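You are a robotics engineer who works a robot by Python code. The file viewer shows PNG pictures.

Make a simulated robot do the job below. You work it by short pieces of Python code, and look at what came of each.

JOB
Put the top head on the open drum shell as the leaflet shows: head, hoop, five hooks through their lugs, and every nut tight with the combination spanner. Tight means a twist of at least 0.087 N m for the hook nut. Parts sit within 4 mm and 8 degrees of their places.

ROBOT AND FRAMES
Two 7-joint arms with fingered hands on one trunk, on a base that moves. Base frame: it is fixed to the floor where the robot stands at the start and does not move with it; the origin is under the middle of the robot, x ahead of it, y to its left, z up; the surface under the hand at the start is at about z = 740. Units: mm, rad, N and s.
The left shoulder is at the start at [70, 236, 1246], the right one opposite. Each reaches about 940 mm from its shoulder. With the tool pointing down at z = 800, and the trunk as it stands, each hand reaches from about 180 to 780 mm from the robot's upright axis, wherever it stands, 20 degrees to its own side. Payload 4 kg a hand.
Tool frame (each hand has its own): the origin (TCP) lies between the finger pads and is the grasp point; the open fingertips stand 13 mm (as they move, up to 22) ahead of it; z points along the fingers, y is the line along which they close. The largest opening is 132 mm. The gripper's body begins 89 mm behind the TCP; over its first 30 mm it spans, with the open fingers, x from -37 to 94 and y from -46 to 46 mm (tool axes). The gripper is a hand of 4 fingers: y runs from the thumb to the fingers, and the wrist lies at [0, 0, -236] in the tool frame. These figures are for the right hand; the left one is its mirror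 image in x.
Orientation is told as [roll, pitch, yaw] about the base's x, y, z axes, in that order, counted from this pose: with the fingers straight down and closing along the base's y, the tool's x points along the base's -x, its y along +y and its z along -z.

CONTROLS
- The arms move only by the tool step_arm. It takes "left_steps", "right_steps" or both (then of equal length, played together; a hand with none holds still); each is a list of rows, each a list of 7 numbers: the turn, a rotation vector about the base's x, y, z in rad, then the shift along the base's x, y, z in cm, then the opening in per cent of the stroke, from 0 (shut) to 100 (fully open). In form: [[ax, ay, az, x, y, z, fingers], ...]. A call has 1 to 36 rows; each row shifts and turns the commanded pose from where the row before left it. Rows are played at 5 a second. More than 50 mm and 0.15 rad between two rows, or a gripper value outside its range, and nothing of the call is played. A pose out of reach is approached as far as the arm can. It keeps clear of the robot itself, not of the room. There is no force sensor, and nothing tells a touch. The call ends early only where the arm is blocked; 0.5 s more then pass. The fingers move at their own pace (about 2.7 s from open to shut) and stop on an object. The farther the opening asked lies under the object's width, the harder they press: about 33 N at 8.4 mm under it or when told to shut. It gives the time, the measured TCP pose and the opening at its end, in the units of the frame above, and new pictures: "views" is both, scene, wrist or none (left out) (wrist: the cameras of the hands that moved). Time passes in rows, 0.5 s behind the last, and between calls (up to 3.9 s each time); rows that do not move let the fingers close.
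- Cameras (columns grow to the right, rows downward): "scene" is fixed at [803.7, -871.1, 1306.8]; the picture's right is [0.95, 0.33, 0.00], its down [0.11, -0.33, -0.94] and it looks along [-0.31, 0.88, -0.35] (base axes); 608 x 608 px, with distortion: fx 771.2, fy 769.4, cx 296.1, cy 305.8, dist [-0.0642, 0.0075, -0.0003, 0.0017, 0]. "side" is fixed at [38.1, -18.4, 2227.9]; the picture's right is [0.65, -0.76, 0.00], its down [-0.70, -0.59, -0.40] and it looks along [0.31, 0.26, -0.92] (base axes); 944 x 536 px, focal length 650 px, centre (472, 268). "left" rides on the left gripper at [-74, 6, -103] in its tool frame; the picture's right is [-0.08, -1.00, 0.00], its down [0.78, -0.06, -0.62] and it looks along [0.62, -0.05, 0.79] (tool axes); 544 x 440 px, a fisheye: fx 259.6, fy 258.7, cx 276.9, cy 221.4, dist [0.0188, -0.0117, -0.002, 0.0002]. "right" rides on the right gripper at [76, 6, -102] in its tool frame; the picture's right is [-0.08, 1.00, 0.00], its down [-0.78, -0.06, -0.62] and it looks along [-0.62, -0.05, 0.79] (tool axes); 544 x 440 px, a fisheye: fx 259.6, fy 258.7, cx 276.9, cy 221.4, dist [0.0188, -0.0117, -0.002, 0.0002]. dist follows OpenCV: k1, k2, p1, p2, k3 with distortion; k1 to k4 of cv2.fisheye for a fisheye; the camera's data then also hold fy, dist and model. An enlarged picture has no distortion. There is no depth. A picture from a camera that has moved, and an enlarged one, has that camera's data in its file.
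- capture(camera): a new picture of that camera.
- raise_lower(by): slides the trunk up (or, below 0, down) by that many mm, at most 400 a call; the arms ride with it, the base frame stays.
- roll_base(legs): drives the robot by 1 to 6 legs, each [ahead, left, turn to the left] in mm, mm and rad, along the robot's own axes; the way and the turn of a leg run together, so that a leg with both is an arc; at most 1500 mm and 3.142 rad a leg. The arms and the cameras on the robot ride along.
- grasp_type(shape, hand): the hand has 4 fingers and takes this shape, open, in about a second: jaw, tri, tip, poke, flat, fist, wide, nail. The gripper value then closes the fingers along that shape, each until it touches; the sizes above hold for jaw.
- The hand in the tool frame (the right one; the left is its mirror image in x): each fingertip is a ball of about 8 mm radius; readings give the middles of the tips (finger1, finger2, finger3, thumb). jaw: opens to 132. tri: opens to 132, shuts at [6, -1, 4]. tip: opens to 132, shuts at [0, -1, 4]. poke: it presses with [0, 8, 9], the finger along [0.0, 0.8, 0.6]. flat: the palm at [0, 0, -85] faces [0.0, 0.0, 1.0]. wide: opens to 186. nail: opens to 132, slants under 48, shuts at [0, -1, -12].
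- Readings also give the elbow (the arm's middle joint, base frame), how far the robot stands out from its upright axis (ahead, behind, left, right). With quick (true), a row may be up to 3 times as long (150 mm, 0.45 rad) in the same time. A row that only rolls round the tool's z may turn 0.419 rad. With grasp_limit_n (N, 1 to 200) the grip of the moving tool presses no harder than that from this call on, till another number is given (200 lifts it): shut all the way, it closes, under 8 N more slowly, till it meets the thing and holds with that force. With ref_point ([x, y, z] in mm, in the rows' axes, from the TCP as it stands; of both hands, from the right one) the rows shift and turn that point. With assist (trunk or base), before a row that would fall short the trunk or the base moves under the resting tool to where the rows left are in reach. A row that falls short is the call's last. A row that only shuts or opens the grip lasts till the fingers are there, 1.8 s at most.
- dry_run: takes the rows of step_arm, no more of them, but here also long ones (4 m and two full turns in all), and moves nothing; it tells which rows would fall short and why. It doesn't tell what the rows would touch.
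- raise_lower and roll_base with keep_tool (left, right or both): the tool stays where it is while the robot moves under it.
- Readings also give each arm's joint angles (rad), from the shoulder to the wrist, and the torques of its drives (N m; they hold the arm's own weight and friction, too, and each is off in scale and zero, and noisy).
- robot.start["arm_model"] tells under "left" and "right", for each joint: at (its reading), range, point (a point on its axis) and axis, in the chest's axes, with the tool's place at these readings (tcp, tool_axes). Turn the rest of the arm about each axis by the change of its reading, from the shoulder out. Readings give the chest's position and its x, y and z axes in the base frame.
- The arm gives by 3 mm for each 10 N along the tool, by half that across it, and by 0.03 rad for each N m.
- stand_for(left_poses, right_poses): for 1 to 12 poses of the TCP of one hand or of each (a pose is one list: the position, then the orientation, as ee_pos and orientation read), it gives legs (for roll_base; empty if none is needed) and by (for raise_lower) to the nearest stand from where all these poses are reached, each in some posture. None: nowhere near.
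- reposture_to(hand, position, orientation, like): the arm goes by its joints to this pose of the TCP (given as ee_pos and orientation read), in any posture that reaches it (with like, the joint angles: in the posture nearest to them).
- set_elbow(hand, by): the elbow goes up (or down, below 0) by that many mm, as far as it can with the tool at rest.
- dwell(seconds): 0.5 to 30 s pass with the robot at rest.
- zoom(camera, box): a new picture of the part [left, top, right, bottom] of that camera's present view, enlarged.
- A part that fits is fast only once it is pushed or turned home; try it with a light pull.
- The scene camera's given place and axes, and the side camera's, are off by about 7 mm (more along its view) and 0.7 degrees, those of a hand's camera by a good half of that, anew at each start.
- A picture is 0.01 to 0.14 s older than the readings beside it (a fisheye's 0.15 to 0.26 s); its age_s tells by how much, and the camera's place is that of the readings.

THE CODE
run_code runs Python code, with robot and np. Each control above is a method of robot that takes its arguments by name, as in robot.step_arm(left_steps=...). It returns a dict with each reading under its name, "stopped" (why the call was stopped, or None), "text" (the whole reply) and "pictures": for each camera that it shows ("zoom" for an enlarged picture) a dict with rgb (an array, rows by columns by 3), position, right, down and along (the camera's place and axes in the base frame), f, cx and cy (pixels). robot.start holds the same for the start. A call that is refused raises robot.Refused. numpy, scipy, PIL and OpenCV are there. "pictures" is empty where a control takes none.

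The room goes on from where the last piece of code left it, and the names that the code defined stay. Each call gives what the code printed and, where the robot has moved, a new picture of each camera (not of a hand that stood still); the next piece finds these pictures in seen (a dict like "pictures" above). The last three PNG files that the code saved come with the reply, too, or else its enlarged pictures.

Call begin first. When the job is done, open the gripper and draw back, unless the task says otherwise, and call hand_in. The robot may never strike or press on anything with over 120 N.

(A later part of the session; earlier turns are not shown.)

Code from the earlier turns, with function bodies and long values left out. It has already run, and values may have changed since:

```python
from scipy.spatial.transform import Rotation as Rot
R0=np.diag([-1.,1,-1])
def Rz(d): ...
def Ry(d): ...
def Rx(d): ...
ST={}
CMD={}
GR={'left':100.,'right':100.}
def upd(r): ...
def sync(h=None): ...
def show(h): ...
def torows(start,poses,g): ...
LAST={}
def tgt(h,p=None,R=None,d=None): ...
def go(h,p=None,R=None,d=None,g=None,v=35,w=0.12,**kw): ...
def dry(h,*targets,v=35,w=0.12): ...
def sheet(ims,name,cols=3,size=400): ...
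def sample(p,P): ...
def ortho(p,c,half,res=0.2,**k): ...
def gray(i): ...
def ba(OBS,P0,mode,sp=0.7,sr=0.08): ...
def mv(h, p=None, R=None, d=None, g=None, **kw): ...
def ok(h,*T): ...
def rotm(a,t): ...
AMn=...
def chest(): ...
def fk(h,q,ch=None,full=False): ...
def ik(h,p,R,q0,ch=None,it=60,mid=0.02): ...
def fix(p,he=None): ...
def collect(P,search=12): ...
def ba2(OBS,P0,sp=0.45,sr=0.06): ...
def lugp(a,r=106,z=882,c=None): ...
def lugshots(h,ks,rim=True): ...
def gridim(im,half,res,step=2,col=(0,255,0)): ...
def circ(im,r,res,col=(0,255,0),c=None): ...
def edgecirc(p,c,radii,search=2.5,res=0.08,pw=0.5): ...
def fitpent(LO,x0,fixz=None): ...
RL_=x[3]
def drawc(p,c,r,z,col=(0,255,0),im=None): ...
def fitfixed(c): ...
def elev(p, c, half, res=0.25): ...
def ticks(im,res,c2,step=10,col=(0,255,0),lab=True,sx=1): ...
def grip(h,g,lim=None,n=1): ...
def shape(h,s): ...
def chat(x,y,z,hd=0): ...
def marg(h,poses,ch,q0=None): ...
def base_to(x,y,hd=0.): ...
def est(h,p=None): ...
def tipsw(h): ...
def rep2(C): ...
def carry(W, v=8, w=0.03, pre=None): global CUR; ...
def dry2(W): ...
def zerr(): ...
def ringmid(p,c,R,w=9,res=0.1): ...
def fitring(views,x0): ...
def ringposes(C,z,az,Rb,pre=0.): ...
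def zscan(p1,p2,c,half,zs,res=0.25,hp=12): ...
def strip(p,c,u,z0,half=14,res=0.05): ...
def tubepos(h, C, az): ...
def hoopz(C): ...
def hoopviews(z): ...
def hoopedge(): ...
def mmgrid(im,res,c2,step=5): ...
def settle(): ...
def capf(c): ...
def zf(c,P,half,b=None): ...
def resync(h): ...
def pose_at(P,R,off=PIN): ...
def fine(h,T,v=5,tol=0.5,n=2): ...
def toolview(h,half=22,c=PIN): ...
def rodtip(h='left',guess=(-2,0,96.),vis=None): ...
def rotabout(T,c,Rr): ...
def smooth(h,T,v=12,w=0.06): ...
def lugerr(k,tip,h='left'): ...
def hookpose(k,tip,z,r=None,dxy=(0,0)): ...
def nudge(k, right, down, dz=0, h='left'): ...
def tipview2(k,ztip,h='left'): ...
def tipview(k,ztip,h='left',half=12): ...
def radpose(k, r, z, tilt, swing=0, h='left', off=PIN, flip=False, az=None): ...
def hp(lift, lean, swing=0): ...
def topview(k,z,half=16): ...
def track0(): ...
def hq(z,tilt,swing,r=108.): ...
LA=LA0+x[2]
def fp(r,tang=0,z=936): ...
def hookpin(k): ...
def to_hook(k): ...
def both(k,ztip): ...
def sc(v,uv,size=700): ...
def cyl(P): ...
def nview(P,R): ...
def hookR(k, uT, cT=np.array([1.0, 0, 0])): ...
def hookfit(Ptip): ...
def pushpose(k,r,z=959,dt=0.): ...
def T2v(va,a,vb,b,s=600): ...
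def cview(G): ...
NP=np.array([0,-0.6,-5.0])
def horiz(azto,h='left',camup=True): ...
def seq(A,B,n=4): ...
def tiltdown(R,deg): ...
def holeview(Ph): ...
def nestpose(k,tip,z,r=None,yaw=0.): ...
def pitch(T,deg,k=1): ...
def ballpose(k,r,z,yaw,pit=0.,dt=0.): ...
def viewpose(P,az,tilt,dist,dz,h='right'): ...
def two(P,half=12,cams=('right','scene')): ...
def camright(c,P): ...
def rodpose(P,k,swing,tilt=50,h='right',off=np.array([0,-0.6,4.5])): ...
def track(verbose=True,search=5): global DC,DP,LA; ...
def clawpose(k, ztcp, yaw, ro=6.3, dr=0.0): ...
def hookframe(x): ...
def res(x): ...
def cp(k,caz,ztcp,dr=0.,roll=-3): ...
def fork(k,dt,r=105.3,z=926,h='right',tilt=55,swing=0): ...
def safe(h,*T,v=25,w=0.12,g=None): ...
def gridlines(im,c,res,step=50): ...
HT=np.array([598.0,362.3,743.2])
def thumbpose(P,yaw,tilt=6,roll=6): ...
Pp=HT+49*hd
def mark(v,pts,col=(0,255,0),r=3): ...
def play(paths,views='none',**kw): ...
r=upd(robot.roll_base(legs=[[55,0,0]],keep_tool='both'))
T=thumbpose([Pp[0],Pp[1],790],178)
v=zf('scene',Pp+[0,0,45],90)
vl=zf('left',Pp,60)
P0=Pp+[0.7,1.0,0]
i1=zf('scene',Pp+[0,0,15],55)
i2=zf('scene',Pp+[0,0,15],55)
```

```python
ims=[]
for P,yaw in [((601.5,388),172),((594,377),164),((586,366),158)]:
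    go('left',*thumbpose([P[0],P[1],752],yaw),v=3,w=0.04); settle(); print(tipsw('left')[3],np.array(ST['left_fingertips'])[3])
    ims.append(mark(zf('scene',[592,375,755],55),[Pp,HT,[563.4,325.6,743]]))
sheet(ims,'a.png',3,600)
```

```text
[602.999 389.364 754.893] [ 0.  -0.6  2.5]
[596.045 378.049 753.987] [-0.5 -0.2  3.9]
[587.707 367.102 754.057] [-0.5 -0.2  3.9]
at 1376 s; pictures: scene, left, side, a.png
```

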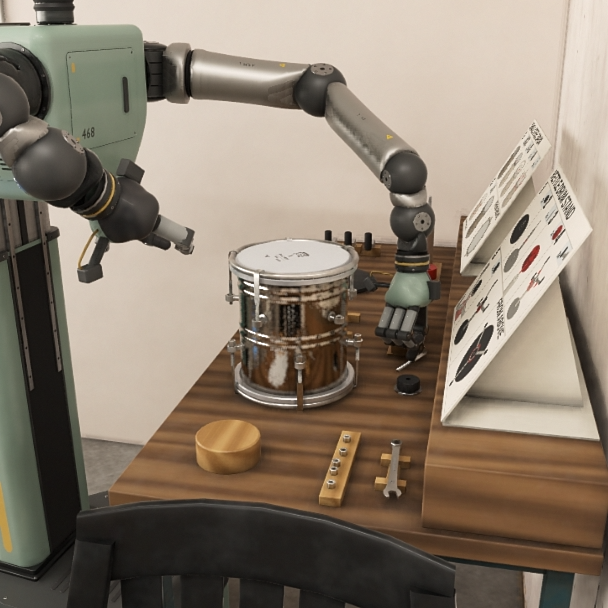

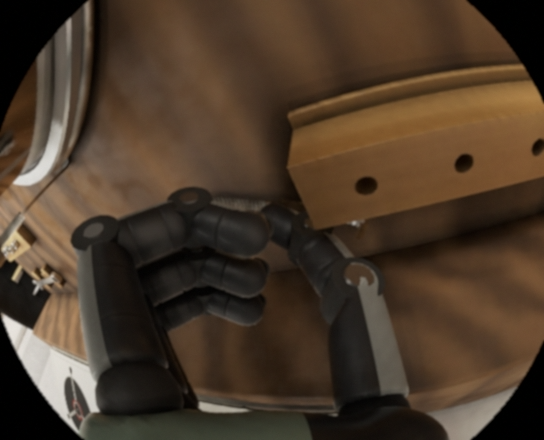

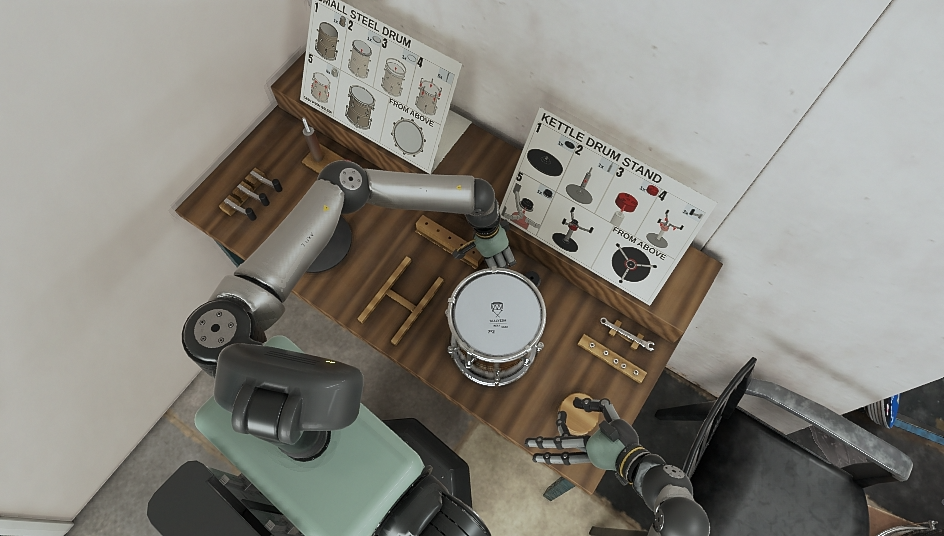

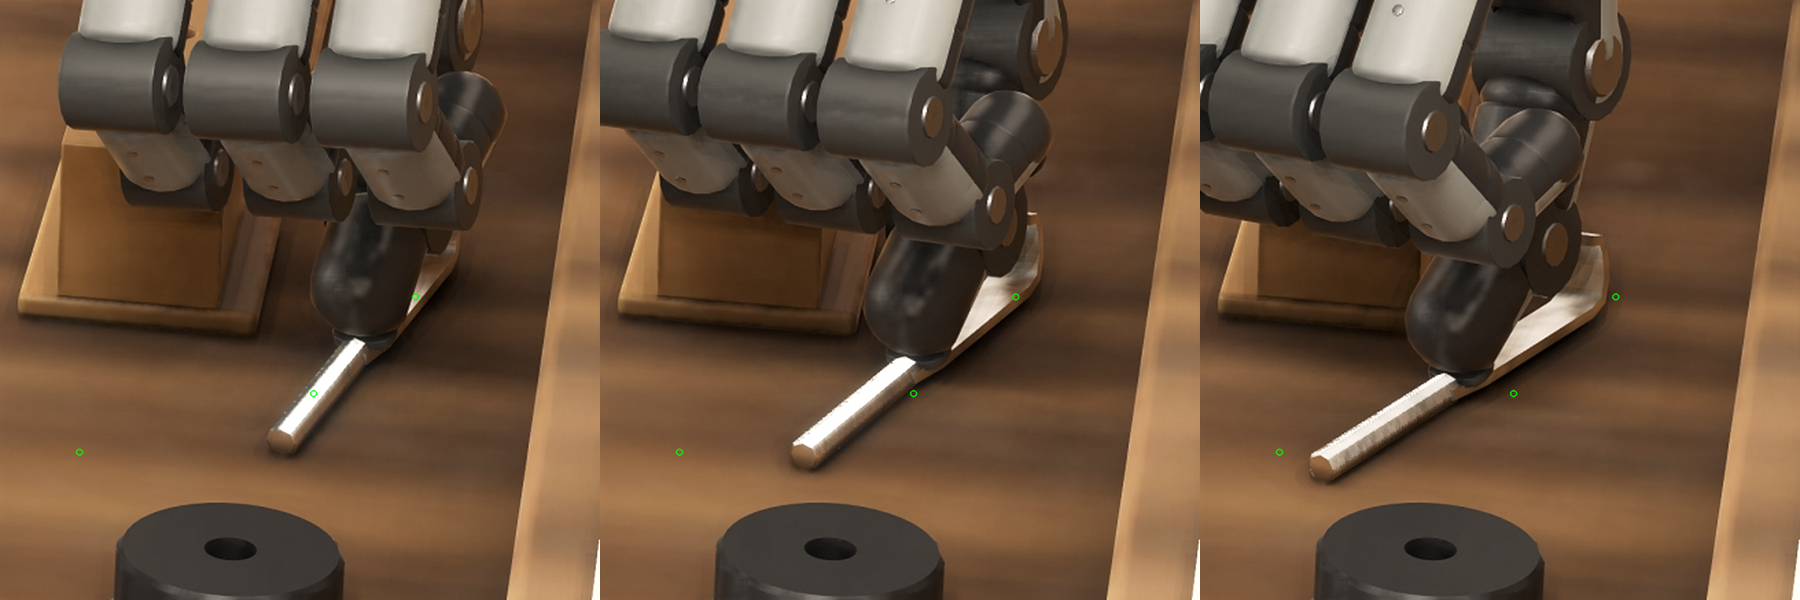

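```python
go('left',*thumbpose([581,366,752],155),v=3,w=0.04)
go('left',d=[0,0,8],v=4); safe('left',tgt('left',d=[0,0,50]),tgt('left',d=[-25,15,150]),v=25)
safe('left',(np.array([555,385,930.]),Rz(110)@R0),(np.array([565,370,930.]),Rz(65)@R0@Rx(-2.5)),v=25)
shape('left','nail'); grip('left',14,5,n=3); print(ST['left_fingertips'])
safe('left',(np.array([570,342,830.]),Rz(63)@R0@Rx(-2.5)),v=15)
c=np.array([583,365,743.2]); v=zf('left',c,70); vs=zf('scene',c+[0,0,50],130)
sheet([gridlines(ortho(v,c,55,0.125),c,0.125,10),vs],'a.png',2,880)
```

```text
[[-23.5, 99.3, -9.1], [0.1, 16.9, -11.9], [23.4, 101.2, -11.1], [-0.7, -19.1, -11.6]]
at 1390 s; pictures: scene, left, side, a.png
```

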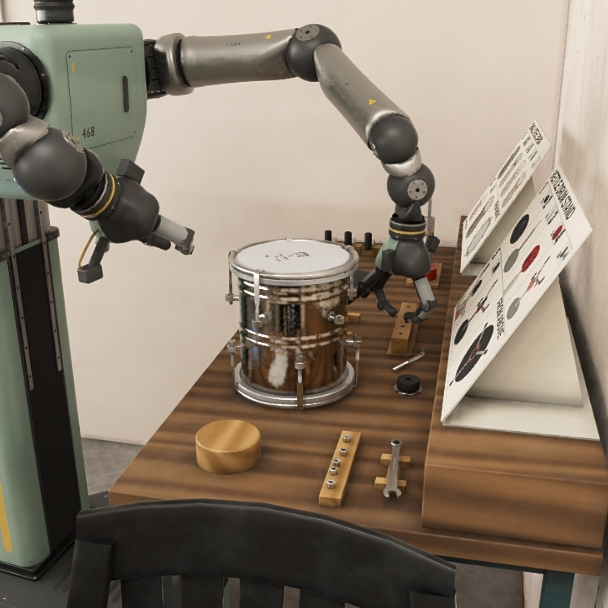

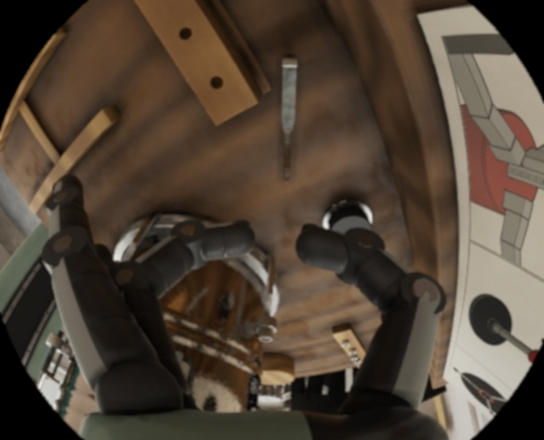

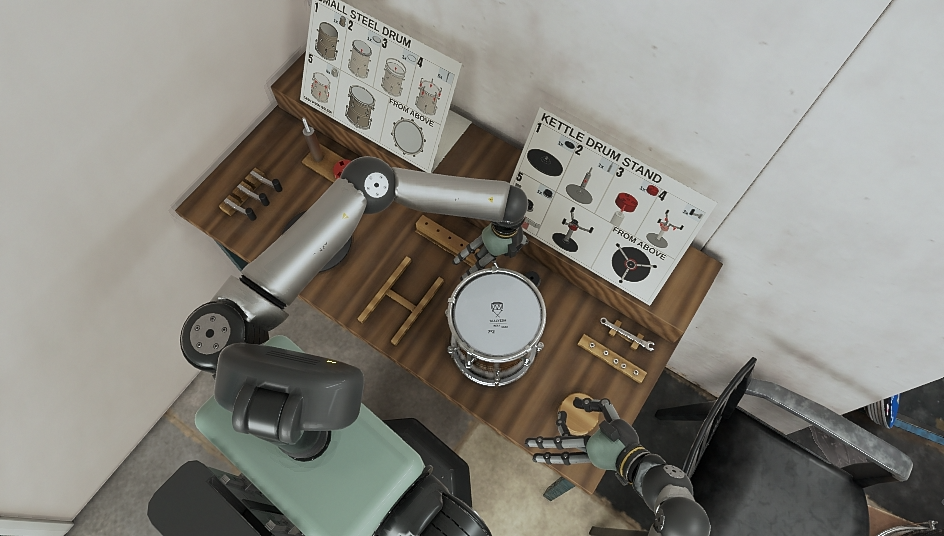

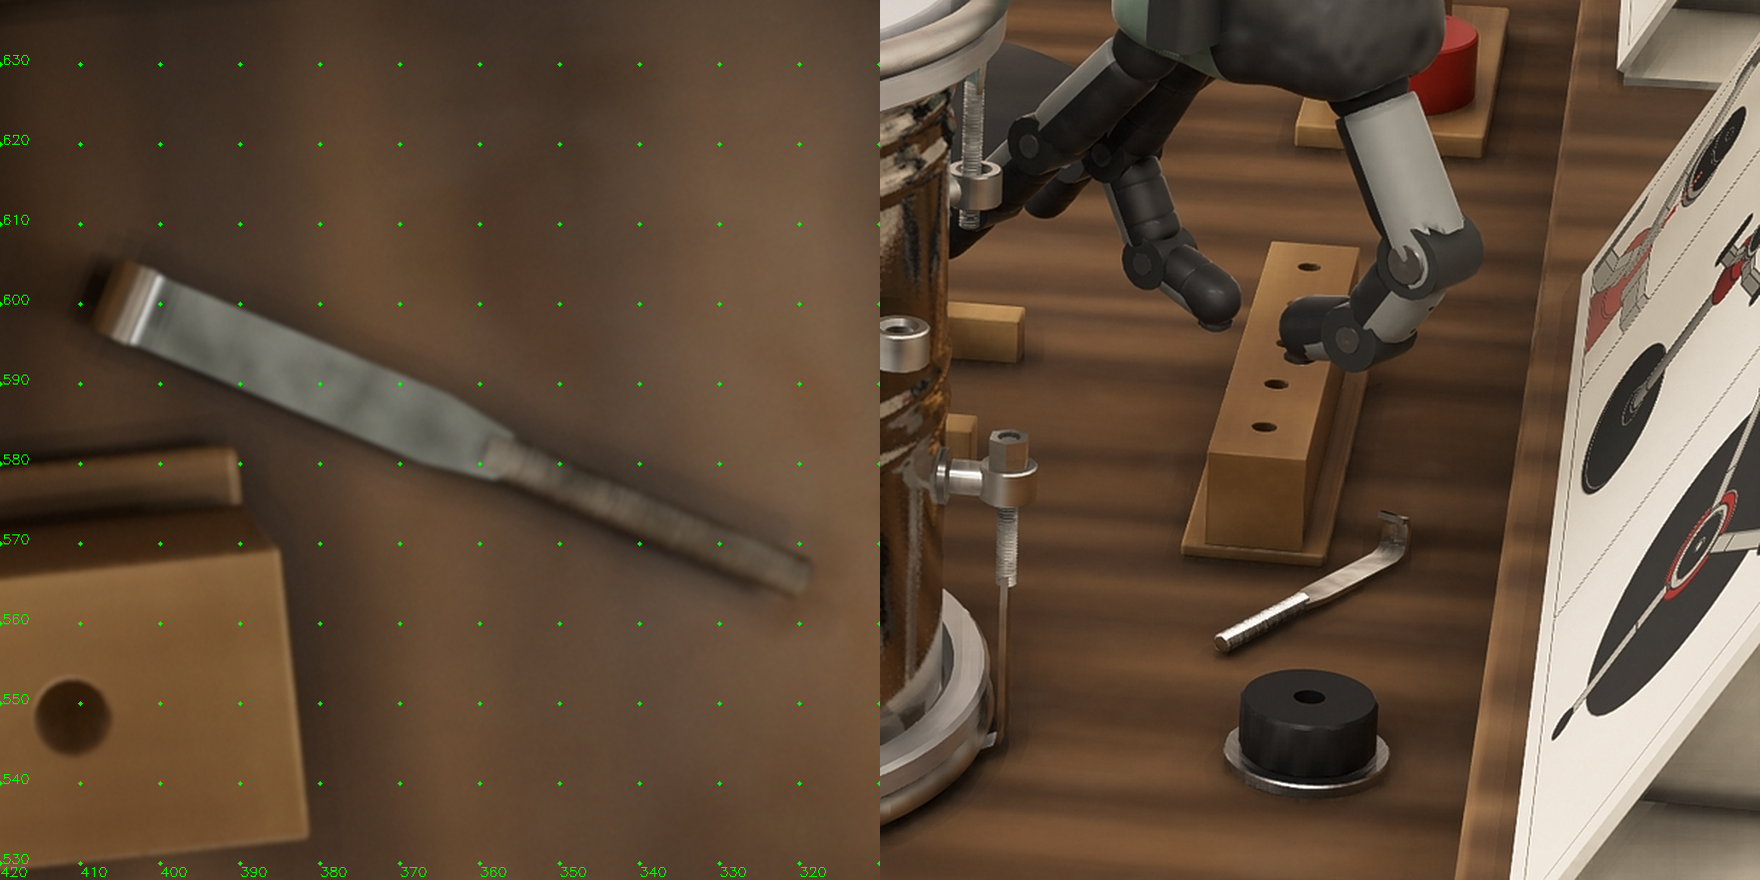

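```python
print(AMn['right']['rng'].round(2).tolist()); print(AMn['left']['rng'].round(2).tolist())
print(ST['right_joint angles'], ST['stands out'])
def bestq(h,T,ch,n=6,seed=0):
    rng=np.random.default_rng(seed); lo,hi=AMn[h]['rng'].T; out=[]
    for i in range(n):
        q0=np.array(ST[h+'_joint angles']) if i==0 else (lo+hi)/2+rng.uniform(-.35,.35,7)*(hi-lo)
        q,e,m=ik(h,T[0],T[1],q0,ch,it=80)
        out.append((m if e<1 else -e/100,q))
    return out
L2=lugp(LA[2],RL_,915)
for bx,by,bz in [(-54,251,1228),(-20,150,1228),(-20,50,1228),(-20,50,1100),(-20,150,1100),(-20,250,1100)]:
    s=''
    for azto in [115,125,135,150]:
        T=pose_at(L2,horiz(azto,'right',True),NP)
        o=bestq('right',T,chat(bx,by,bz),3); s+=' | %d: '%azto+' '.join('%.2f'%m for m,q in o)
    print(bx,by,bz,s)
```

```text
[[-1.15, 2.97], [-0.4, 2.57], [-2.57, 2.57], [0.03, 2.51], [-1.47, 1.47], [-2.01, 2.01], [-3.0, 3.0]]
[[-1.15, 2.97], [-0.4, 2.57], [-2.57, 2.57], [0.03, 2.51], [-1.47, 1.47], [-2.01, 2.01], [-3.0, 3.0]]
[-0.14, 1.133, 0.543, 2.211, -1.436, 0.557, -0.682] [696.0, 288.0, 324.0, 637.0]
-54 251 1228  | 115: 0.34 0.34 -10.49 | 125: 0.08 0.08 -8.21 | 135: -1.13 -0.73 -8.60 | 150: -1.67 -1.55 -6.91
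-20 150 1228  | 115: 0.56 0.60 -8.37 | 125: 0.36 0.36 -8.32 | 135: 0.07 0.07 -9.29 | 150: -1.24 -1.21 -8.28
-20 50 1228  | 115: 0.53 0.54 -9.56 | 125: 0.39 0.39 -9.24 | 135: -0.22 -0.20 -9.52 | 150: -0.87 -0.85 -9.85
-20 50 1100  | 115: 0.47 0.48 -9.19 | 125: 0.53 0.53 0.25 | 135: 0.28 0.28 0.16 | 150: -0.97 -0.58 -10.00
-20 150 1100  | 115: 0.47 0.47 0.30 | 125: 0.51 0.51 0.28 | 135: 0.24 0.24 0.12 | 150: -0.73 -0.73 -1.92
-20 250 1100  | 115: 0.48 0.49 0.26 | 125: 0.34 0.34 -3.82 | 135: 0.15 0.15 0.01 | 150: -0.95 -0.95 -1.65
at 1390 s; pictures: none, as the robot has not moved
```

```python
HO=np.array([416,229,1045.])
for bx,by,bz in [(-20,150,1228),(-20,150,1150),(-20,200,1150),(-40,200,1200)]:
    s=''
    for aR in [65,75,85,95]:
        TR=pose_at(HO+[0,0,20],horiz(aR,'right',True),NP); TL=pose_at(HO,horiz(aR+27-180,'left',True),NP)
        s+=' | %d: R %.2f L %.2f'%(aR,bestq('right',TR,chat(bx,by,bz),1)[0][0],max(m for m,q in bestq('left',TL,chat(bx,by,bz),2)))
    print(bx,by,bz,s)
HT=np.array([565.6,319.0,743.2]); hd=Rz(68)@np.array([1.,0,0]); Pn=HT+15*hd
Rp=Rz(68)@R0@Rx(-2.5)
def npose(P,z,R): 
    p=np.array(P,float)-R@NP; p[2]=z; return (p,R)
safe('left',npose(Pn,775,Rp),v=12)
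print(fine('left',npose(Pn,748,Rp),v=6)); print(tipsw('left'))
vs=zf('scene',Pn+[0,0,60],120); v=zf('left',Pn,30)
sheet([vs,mark(v,[Pn,HT])],'a.png',2,800)
```

```text
-20 150 1228  | 65: R -2.05 L 0.40 | 75: R -1.46 L 0.31 | 85: R 0.40 L 0.19 | 95: R 0.47 L 0.09
-20 150 1150  | 65: R -1.49 L 0.20 | 75: R -1.04 L 0.17 | 85: R 0.31 L 0.08 | 95: R 0.40 L -0.26
-20 200 1150  | 65: R -1.54 L 0.22 | 75: R -1.22 L 0.18 | 85: R 0.29 L 0.07 | 95: R 0.38 L -0.34
-40 200 1200  | 65: R -1.79 L 0.38 | 75: R -1.33 L 0.30 | 85: R 0.41 L 0.19 | 95: R 0.45 L 0.09
[ 0.51  -0.04   0.548]
[[485.483 392.284 764.625]
 [555.77  339.188 761.196]
 [468.914 349.043 764.189]
 [589.416 326.502 759.277]]
at 1395 s; pictures: scene, left, side, a.png
```

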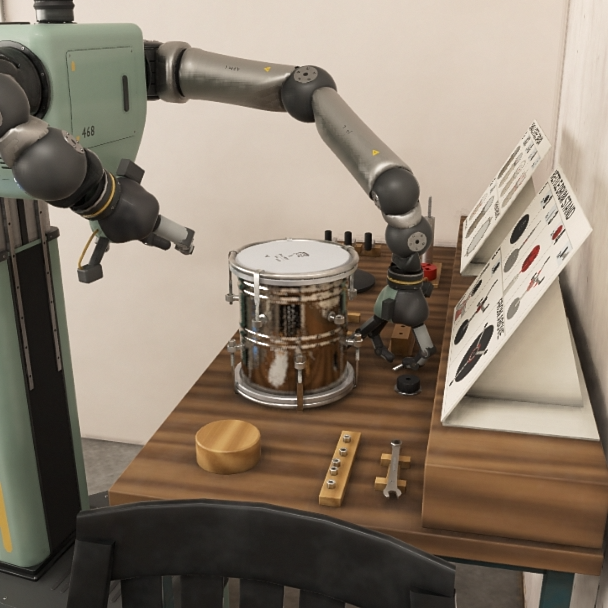

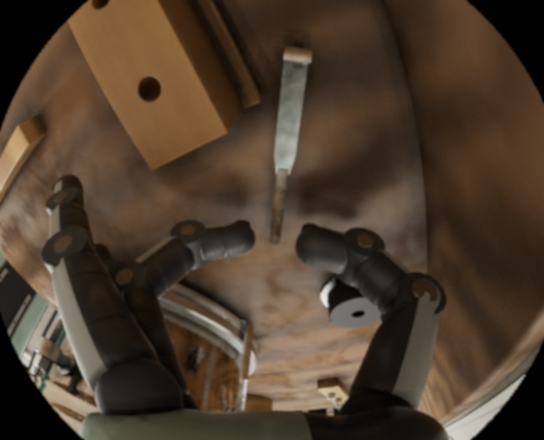

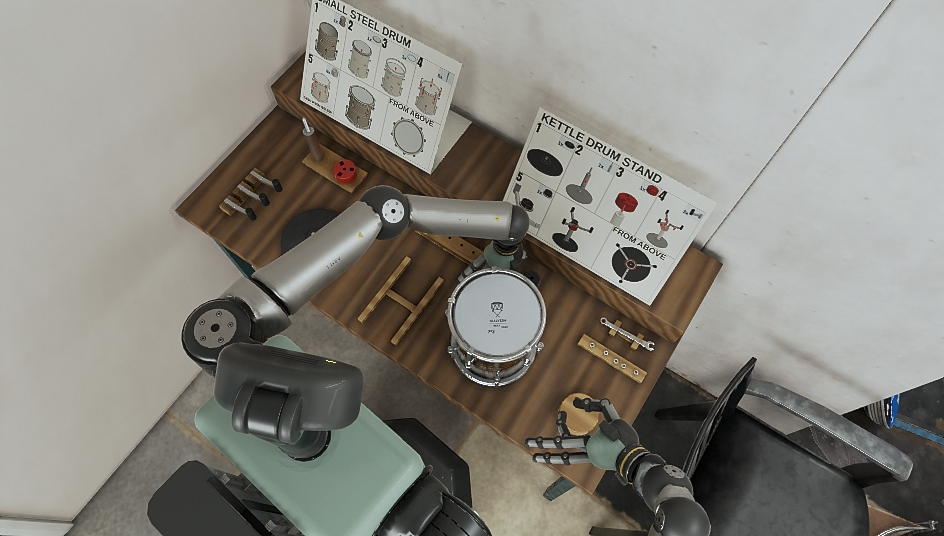

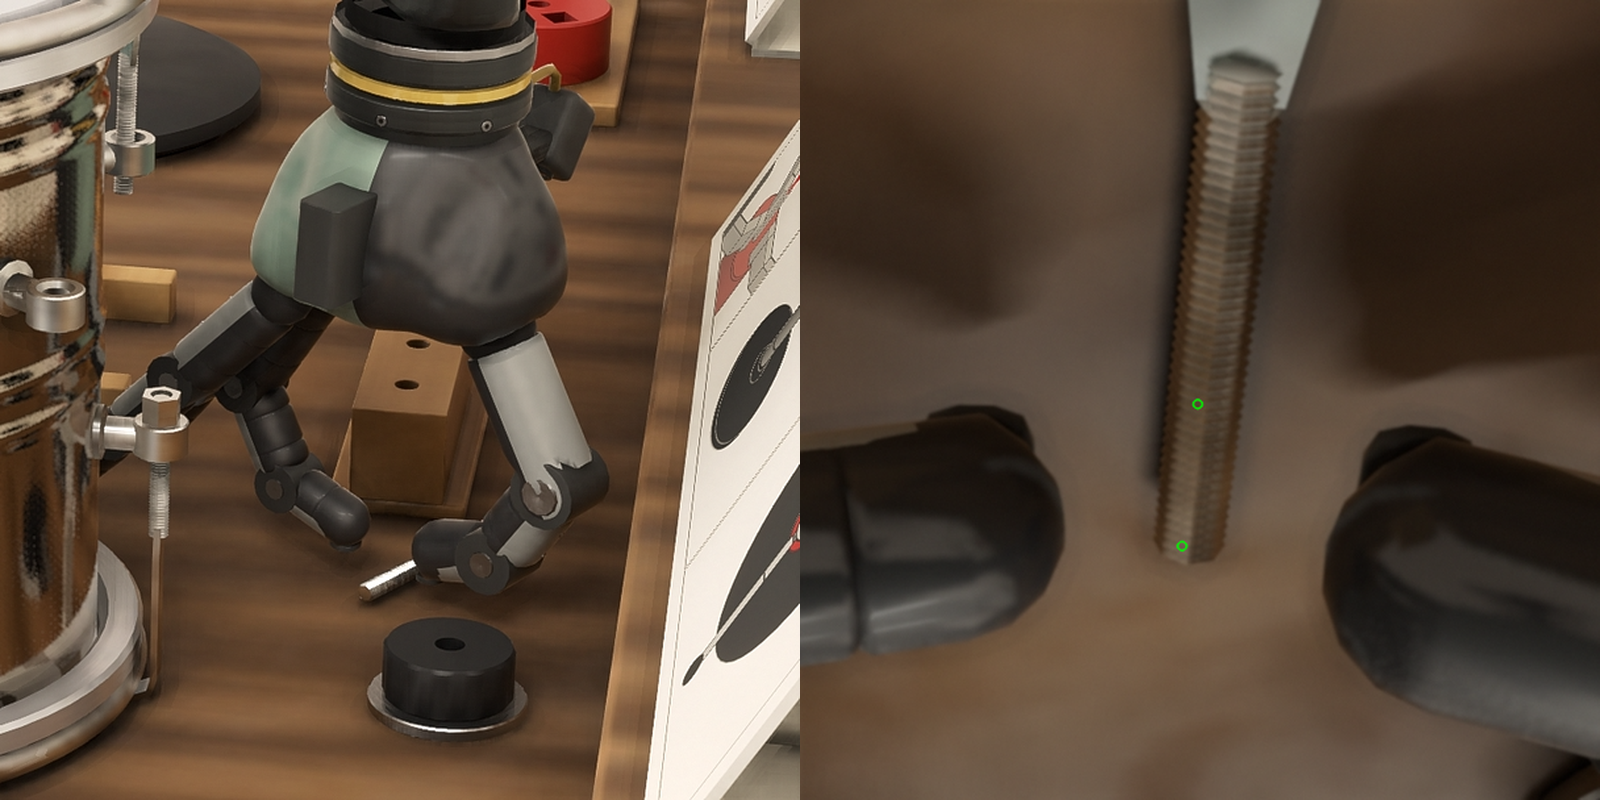

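```python
go('left',*npose(Pn+[0.2,-0.1,0],738.2,Rp),v=3); settle(); print(tipsw('left')[[1,3]], ST['left_fingertips'])
i0=zf('scene',Pn+[0,10,10],45)
grip('left',0,5,n=2); settle(); print(tipsw('left')[[1,3]], ST['left_fingertips'])
i1=zf('scene',Pn+[0,10,10],45); j1=zf('left',Pn+10*hd,30)
go('left',d=[0,0,12],v=4); settle(); print(ST['left_fingertips'])
i2=zf('scene',Pn+[8,25,20],55); j2=zf('left',Pn+10*hd+[0,0,12],30)
sheet([i0,i1,i2,j1,j2],'a.png',3,600)
```

```text
[[555.62  338.588 751.896]
 [589.266 325.902 749.977]] [[-22.9, 102.0, -11.5], [0.1, 16.9, -11.9], [23.4, 101.2, -11.1], [-0.7, -19.1, -11.6]]
[[564.814 334.64  749.86 ]
 [581.418 327.956 751.196]] [[-22.6, 91.9, -3.4], [0.5, 6.3, -10.2], [22.9, 90.3, -1.3], [0.5, -11.5, -12.5]]
[[-22.7, 81.4, 1.3], [0.5, 6.3, -10.2], [23.1, 83.2, 1.2], [0.5, -11.5, -12.5]]
at 1400 s; pictures: scene, left, side, a.png
```

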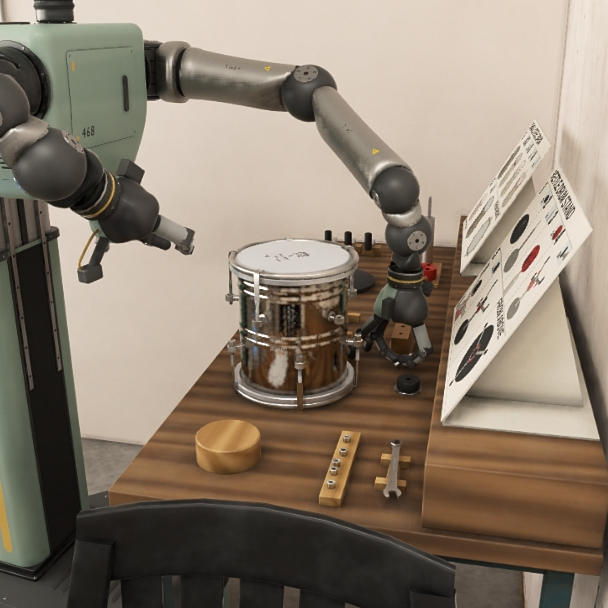

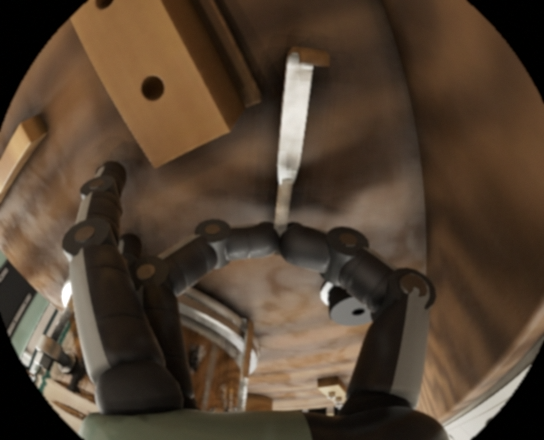

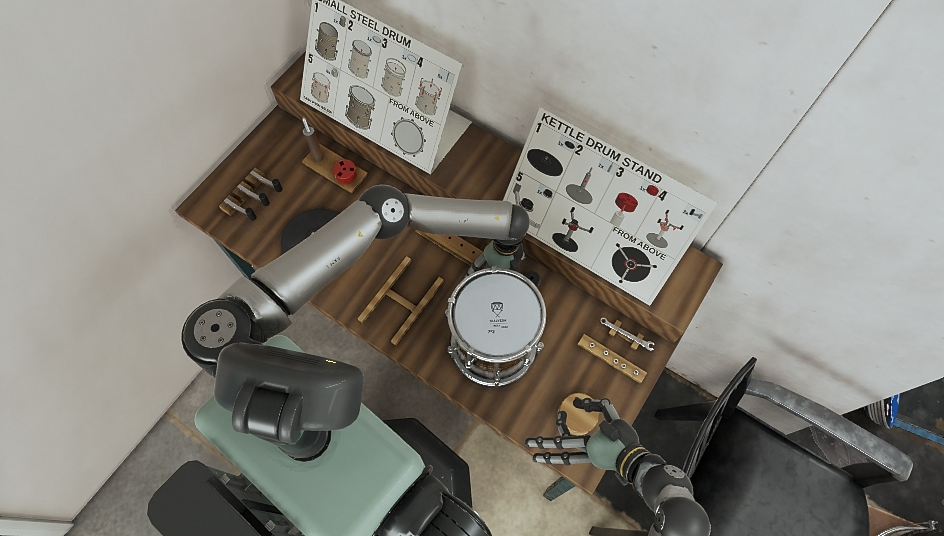

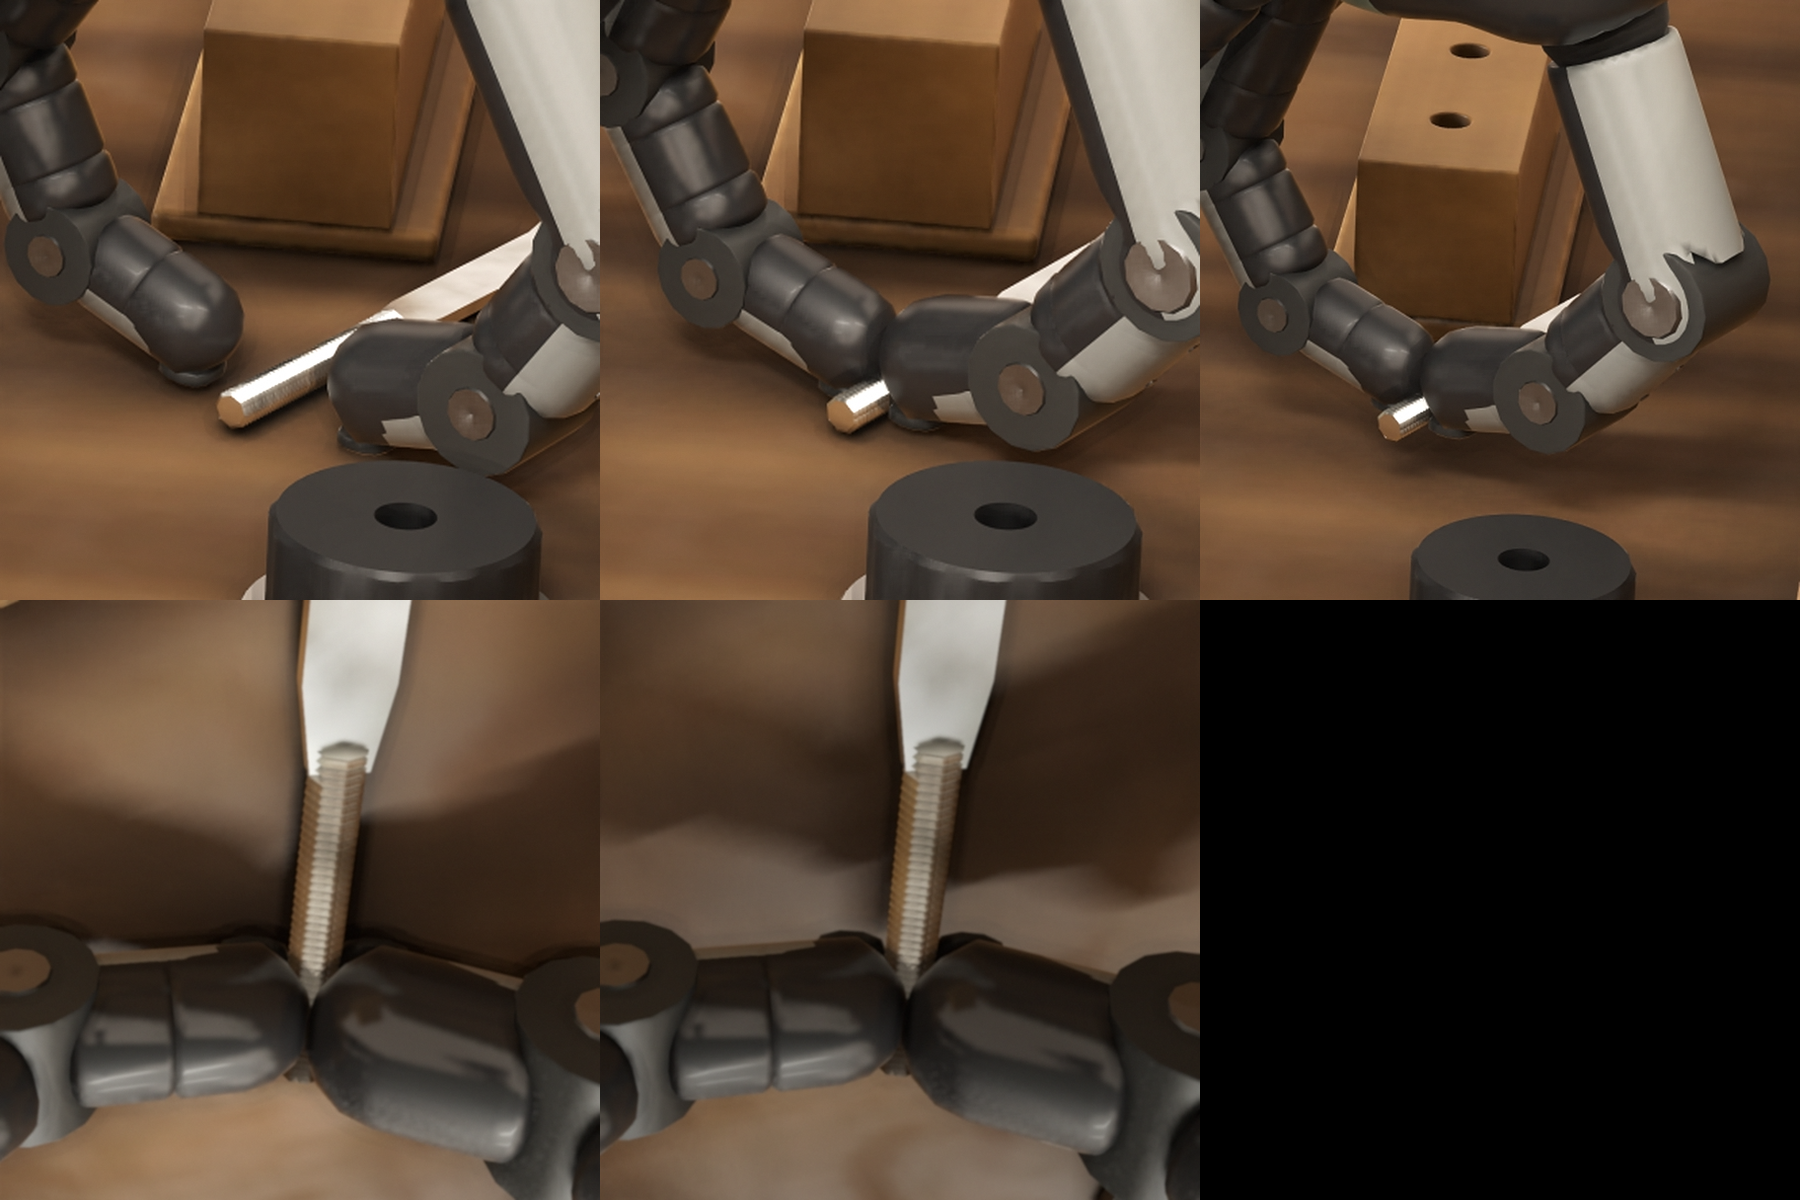

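```python
ja=toolview('left',50,[-38,0,-5])
smooth('left',tgt('left',d=[0,0,30]),v=8); jb=toolview('left',50,[-38,0,-5]); print(ST['left_fingertips'])
t,R=est('left'); i2=zf('scene',t+[15,30,10],70); i3=zf('side',t+[15,30,10],70)
sheet([ja,jb,i2,i3],'a.png',2,700)
```

```text
[[-22.7, 81.4, 1.3], [0.5, 6.3, -10.2], [23.1, 83.2, 1.2], [0.5, -11.5, -12.5]]
at 1402 s; pictures: scene, left, side, a.png
```

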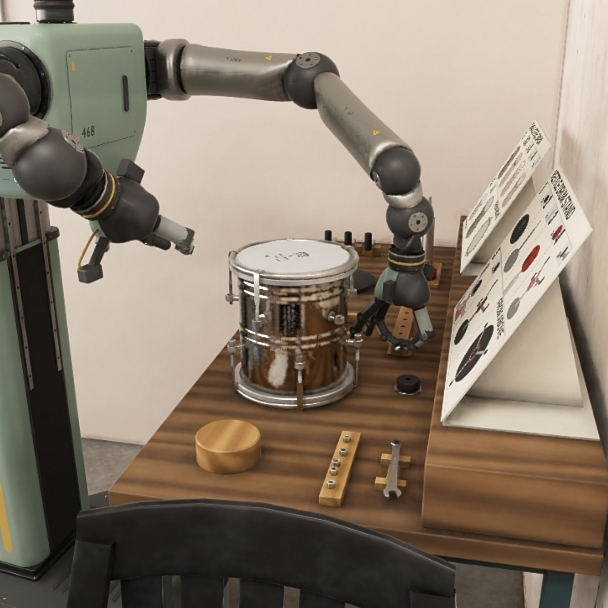

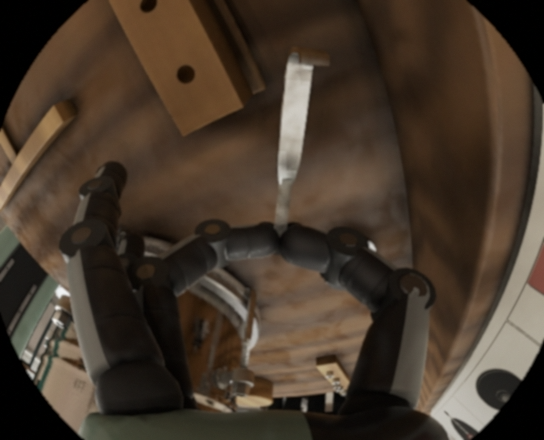

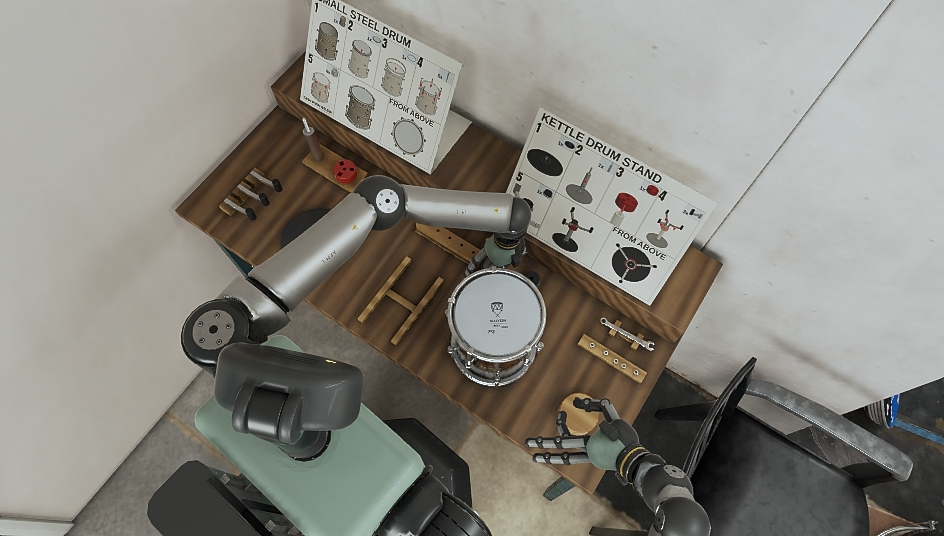

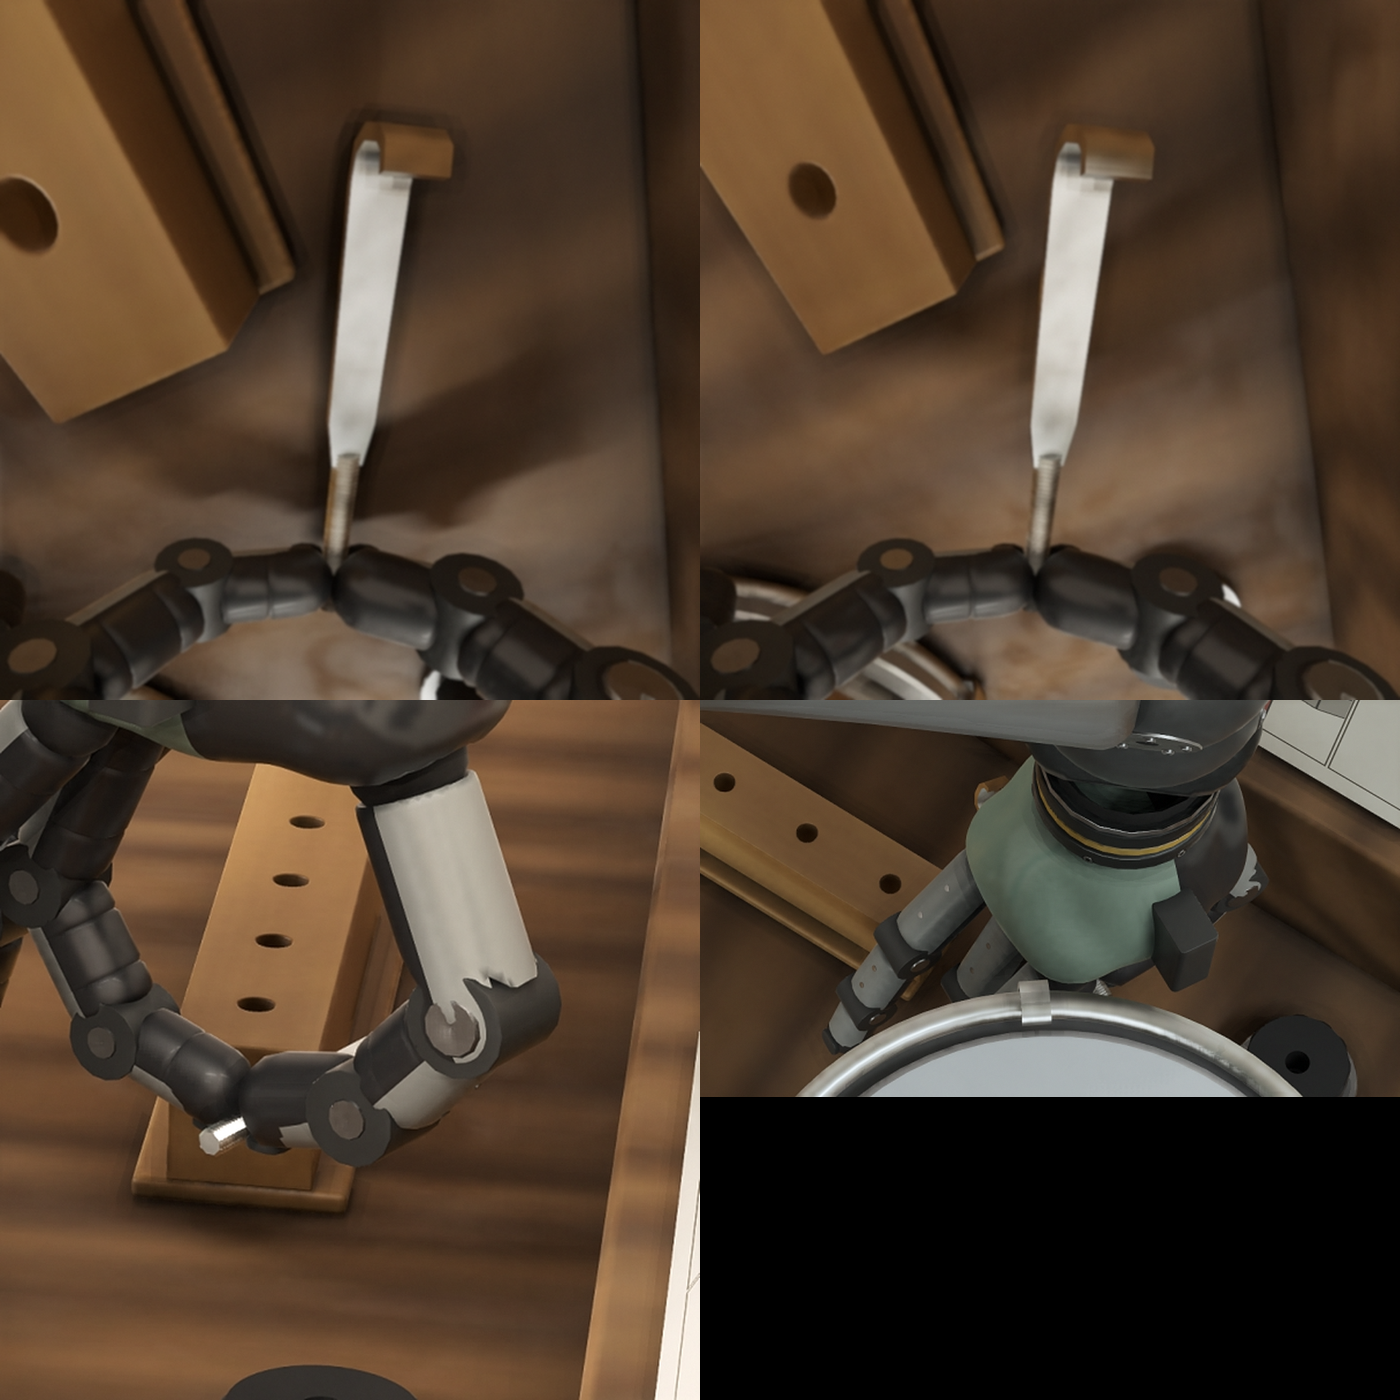

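```python
smooth('left',tgt('left',d=[8,14,120]),v=15)
smooth('left',tgt('left',d=[0,10,150]),v=22)
def Lp(P,yaw,pit): return pose_at(P,Rz(yaw)@Ry(-pit)@R0,NP)
print(np.abs(Lp([0,0,0],-96,90)[1]-horiz(-96,'left',True)).max())
T=[Lp([520,340,1060],30,20),Lp([480,300,1060],-10,45),Lp([440,270,1060],-50,70),Lp([420,260,1055],-80,90),Lp([416,250,1050],-96,90)]
print(dry('left',*T))
q=np.array(ST['left_joint angles'])
for p,R in T:
    q,e,m=ik('left',p,R,q,chat(-20,150,1228)); print(q.round(2),round(e,1),round(m,2))
q=np.array(ST['right_joint angles'])
for m,q in bestq('right',pose_at(HO+[0,-60,22],horiz(85,'right',True),NP),chat(-20,150,1228),5): print(round(m,2),q.round(2))
for m,q in bestq('right',pose_at(L2,horiz(123,'right',True),NP),chat(-20,150,1228),2): print(round(m,2),q.round(2))
```

```text
2.220446049250313e-16
left hand would fall short: row 3, 4, 5 (row 3: joint 3, 7 at its end (1 is at the shoulder); short by 3.0 mm and 0.052 rad; another posture of the arm reaches the last pose; with assist the robot looks for a place from which the rows are in reach)
left fingertips at the last pose, as now bent (base frame): [[497.0, 235.0, 1073.0], [422.0, 254.0, 1050.0], [498.0, 235.0, 1027.0], [406.0, 258.0, 1051.0]]
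[ 2.32  0.49 -2.14  2.   -1.27  0.19 -1.23] 0.0 0.2
[ 2.19  0.76 -1.97  2.51 -1.21 -0.49 -1.61] 0.2 0.0
[ 1.32  1.5  -1.64  2.51 -0.14 -0.22 -3.  ] 116.2 0.0
[ 1.64  1.33 -2.25  2.16  0.31  0.62 -3.  ] 155.8 0.0
[ 1.91  0.99 -2.57  1.96  0.71  0.86 -3.  ] 110.0 0.0
0.37 [ 0.27  0.55 -0.28  2.14 -0.98  0.25  2.44]
0.34 [ 0.7   0.99 -1.03  2.18 -0.27  0.36  2.63]
-7.5 [ 2.38 -0.12  2.57  2.15 -1.47  2.01  0.5 ]
-1.23 [ 1.87  0.77 -2.57  2.16  0.75  0.3  -3.  ]
0.37 [ 0.27  0.58 -0.3   2.15 -0.95  0.26  2.45]
0.4 [ 1.24  0.24 -1.84  0.75 -0.63  1.6   2.04]
0.41 [ 1.24  0.24 -1.84  0.75 -0.63  1.6   2.05]
at 1408 s; pictures: scene, left, side
```

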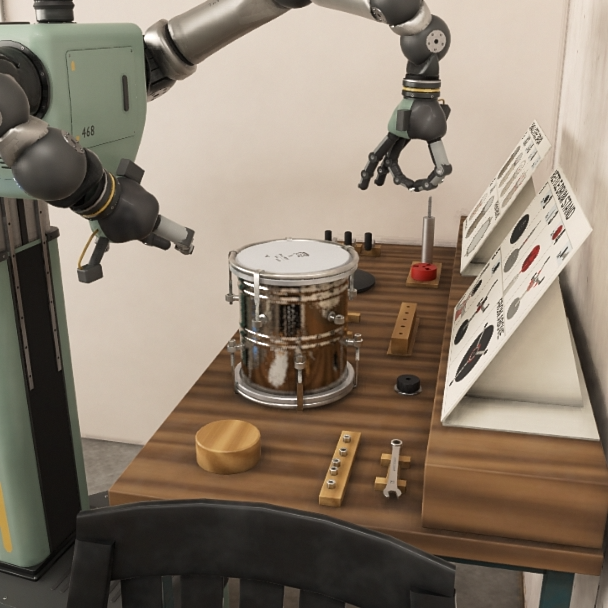

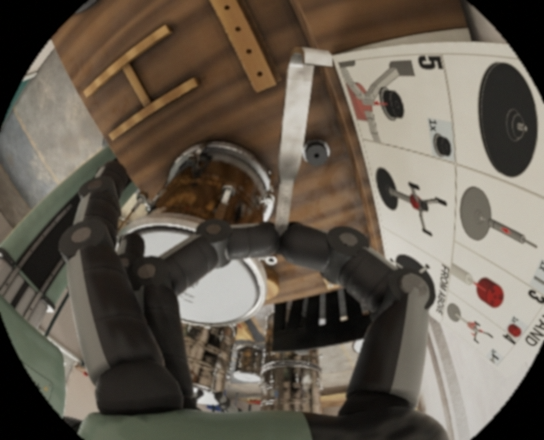

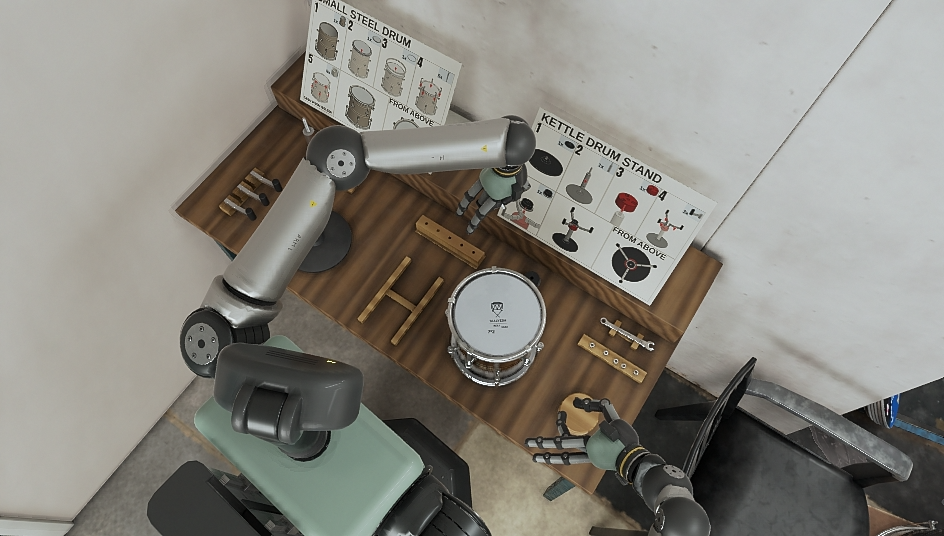

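```python
def jplan(h,T,q1=None,n=None,ch=None,lift=0.):
    q0=np.array(ST[h+'_joint angles']); A=CMD[h]
    if q1 is None: q1=ik(h,T[0],T[1],q0,ch,it=100)[0]
    n=n or int(np.ceil(np.abs(q1-q0).max()/0.25))+1
    f0=fk(h,q0,ch); f1=fk(h,q1,ch); out=[]
    d0=A[0]-f0[0]; d1=T[0]-f1[0]; r0=Rot.from_matrix(A[1]@f0[1].T).as_rotvec(); r1=Rot.from_matrix(T[1]@f1[1].T).as_rotvec()
    for s in np.arange(1,n+1)/n:
        p,R=fk(h,q0+(q1-q0)*s,ch); out.append((p+d0*(1-s)+d1*s+[0,0,lift*4*s*(1-s)],Rot.from_rotvec(r0*(1-s)+r1*s).as_matrix()@R))
    return out
def pshow(P):
    for p,R in P: print(p.round(0),'z',R[:,2].round(2),'x',R[:,0].round(2),'wrist',(p-236*R[:,2]).round(0))
TL=Lp([416,250,1050],-96,90)
for ch in [chat(-54,251,1228),chat(-20,150,1228),chat(-60,150,1228),chat(-60,150,1280)]:
    o=bestq('left',TL,ch,6); print([(round(m,2),q.round(2).tolist()) for m,q in o if m>0])
show('left')
```

```text
[(np.float64(0.57), [0.64, 0.78, -0.75, 1.87, -0.74, 0.64, 2.43])]
[(np.float64(0.49), [0.65, 1.15, -0.9, 1.97, -0.46, 0.89, 2.52]), (np.float64(0.5), [0.37, 0.91, -0.37, 1.93, -0.97, 0.8, 2.32])]
[(np.float64(0.61), [0.63, 0.99, -0.72, 1.81, -0.75, 0.89, 2.39]), (np.float64(0.48), [0.54, 0.88, -0.51, 1.78, -0.98, 0.84, 2.29])]
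[(np.float64(0.72), [0.65, 0.98, -0.87, 1.72, -0.7, 0.93, 2.28]), (np.float64(0.52), [0.54, 0.89, -0.64, 1.69, -0.94, 0.87, 2.16])]
left pos [ 578.2  357.  1052.4] ori [ 2.578 -0.057 68.01 ] w 0.0 err [-0.461 -0.114  2.2  ] [0.082 0.051 0.01 ] q [ 2.096  0.096 -2.225  1.114 -1.321  0.749 -1.031]
at 1408 s; pictures: none, as the robot has not moved
```

```python
T=[Lp([520,370,1060],110,0),Lp([470,380,1060],160,0),Lp([450,370,1060],210,5),Lp([430,340,1060],250,25),Lp([420,310,1060],262,55),Lp([416,290,1055],264,90)]
print(dry('left',*T))
if ok('left',*T):
    for t in T: go('left',*t,v=20,w=0.08)
show('left'); print(ST['left_elbow'],ST['left_fingertips'])
jb=toolview('left',50,[-38,0,-5]); sheet([jb],'a.png',1,700)
```

```text
every row is in reach
left fingertips at the last pose, as now bent (base frame): [[497.0, 275.0, 1078.0], [422.0, 294.0, 1055.0], [498.0, 275.0, 1032.0], [406.0, 298.0, 1056.0]]
left pos [ 416.1  286.5 1054.9] ori [-113.216  -90.012   17.189] w 0.0 err [ 0.026  1.535 -0.1  ] [ 0.003 -0.011 -0.028] q [ 1.241  1.054 -1.623  1.916 -0.019  0.808  2.749]
[203.7, 772.4, 1159.4] [[-22.7, 81.4, 1.3], [-0.2, 4.4, -9.9], [23.1, 83.2, 1.2], [0.5, -11.5, -12.5]]
at 1422 s; pictures: scene, left, side, a.png
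```

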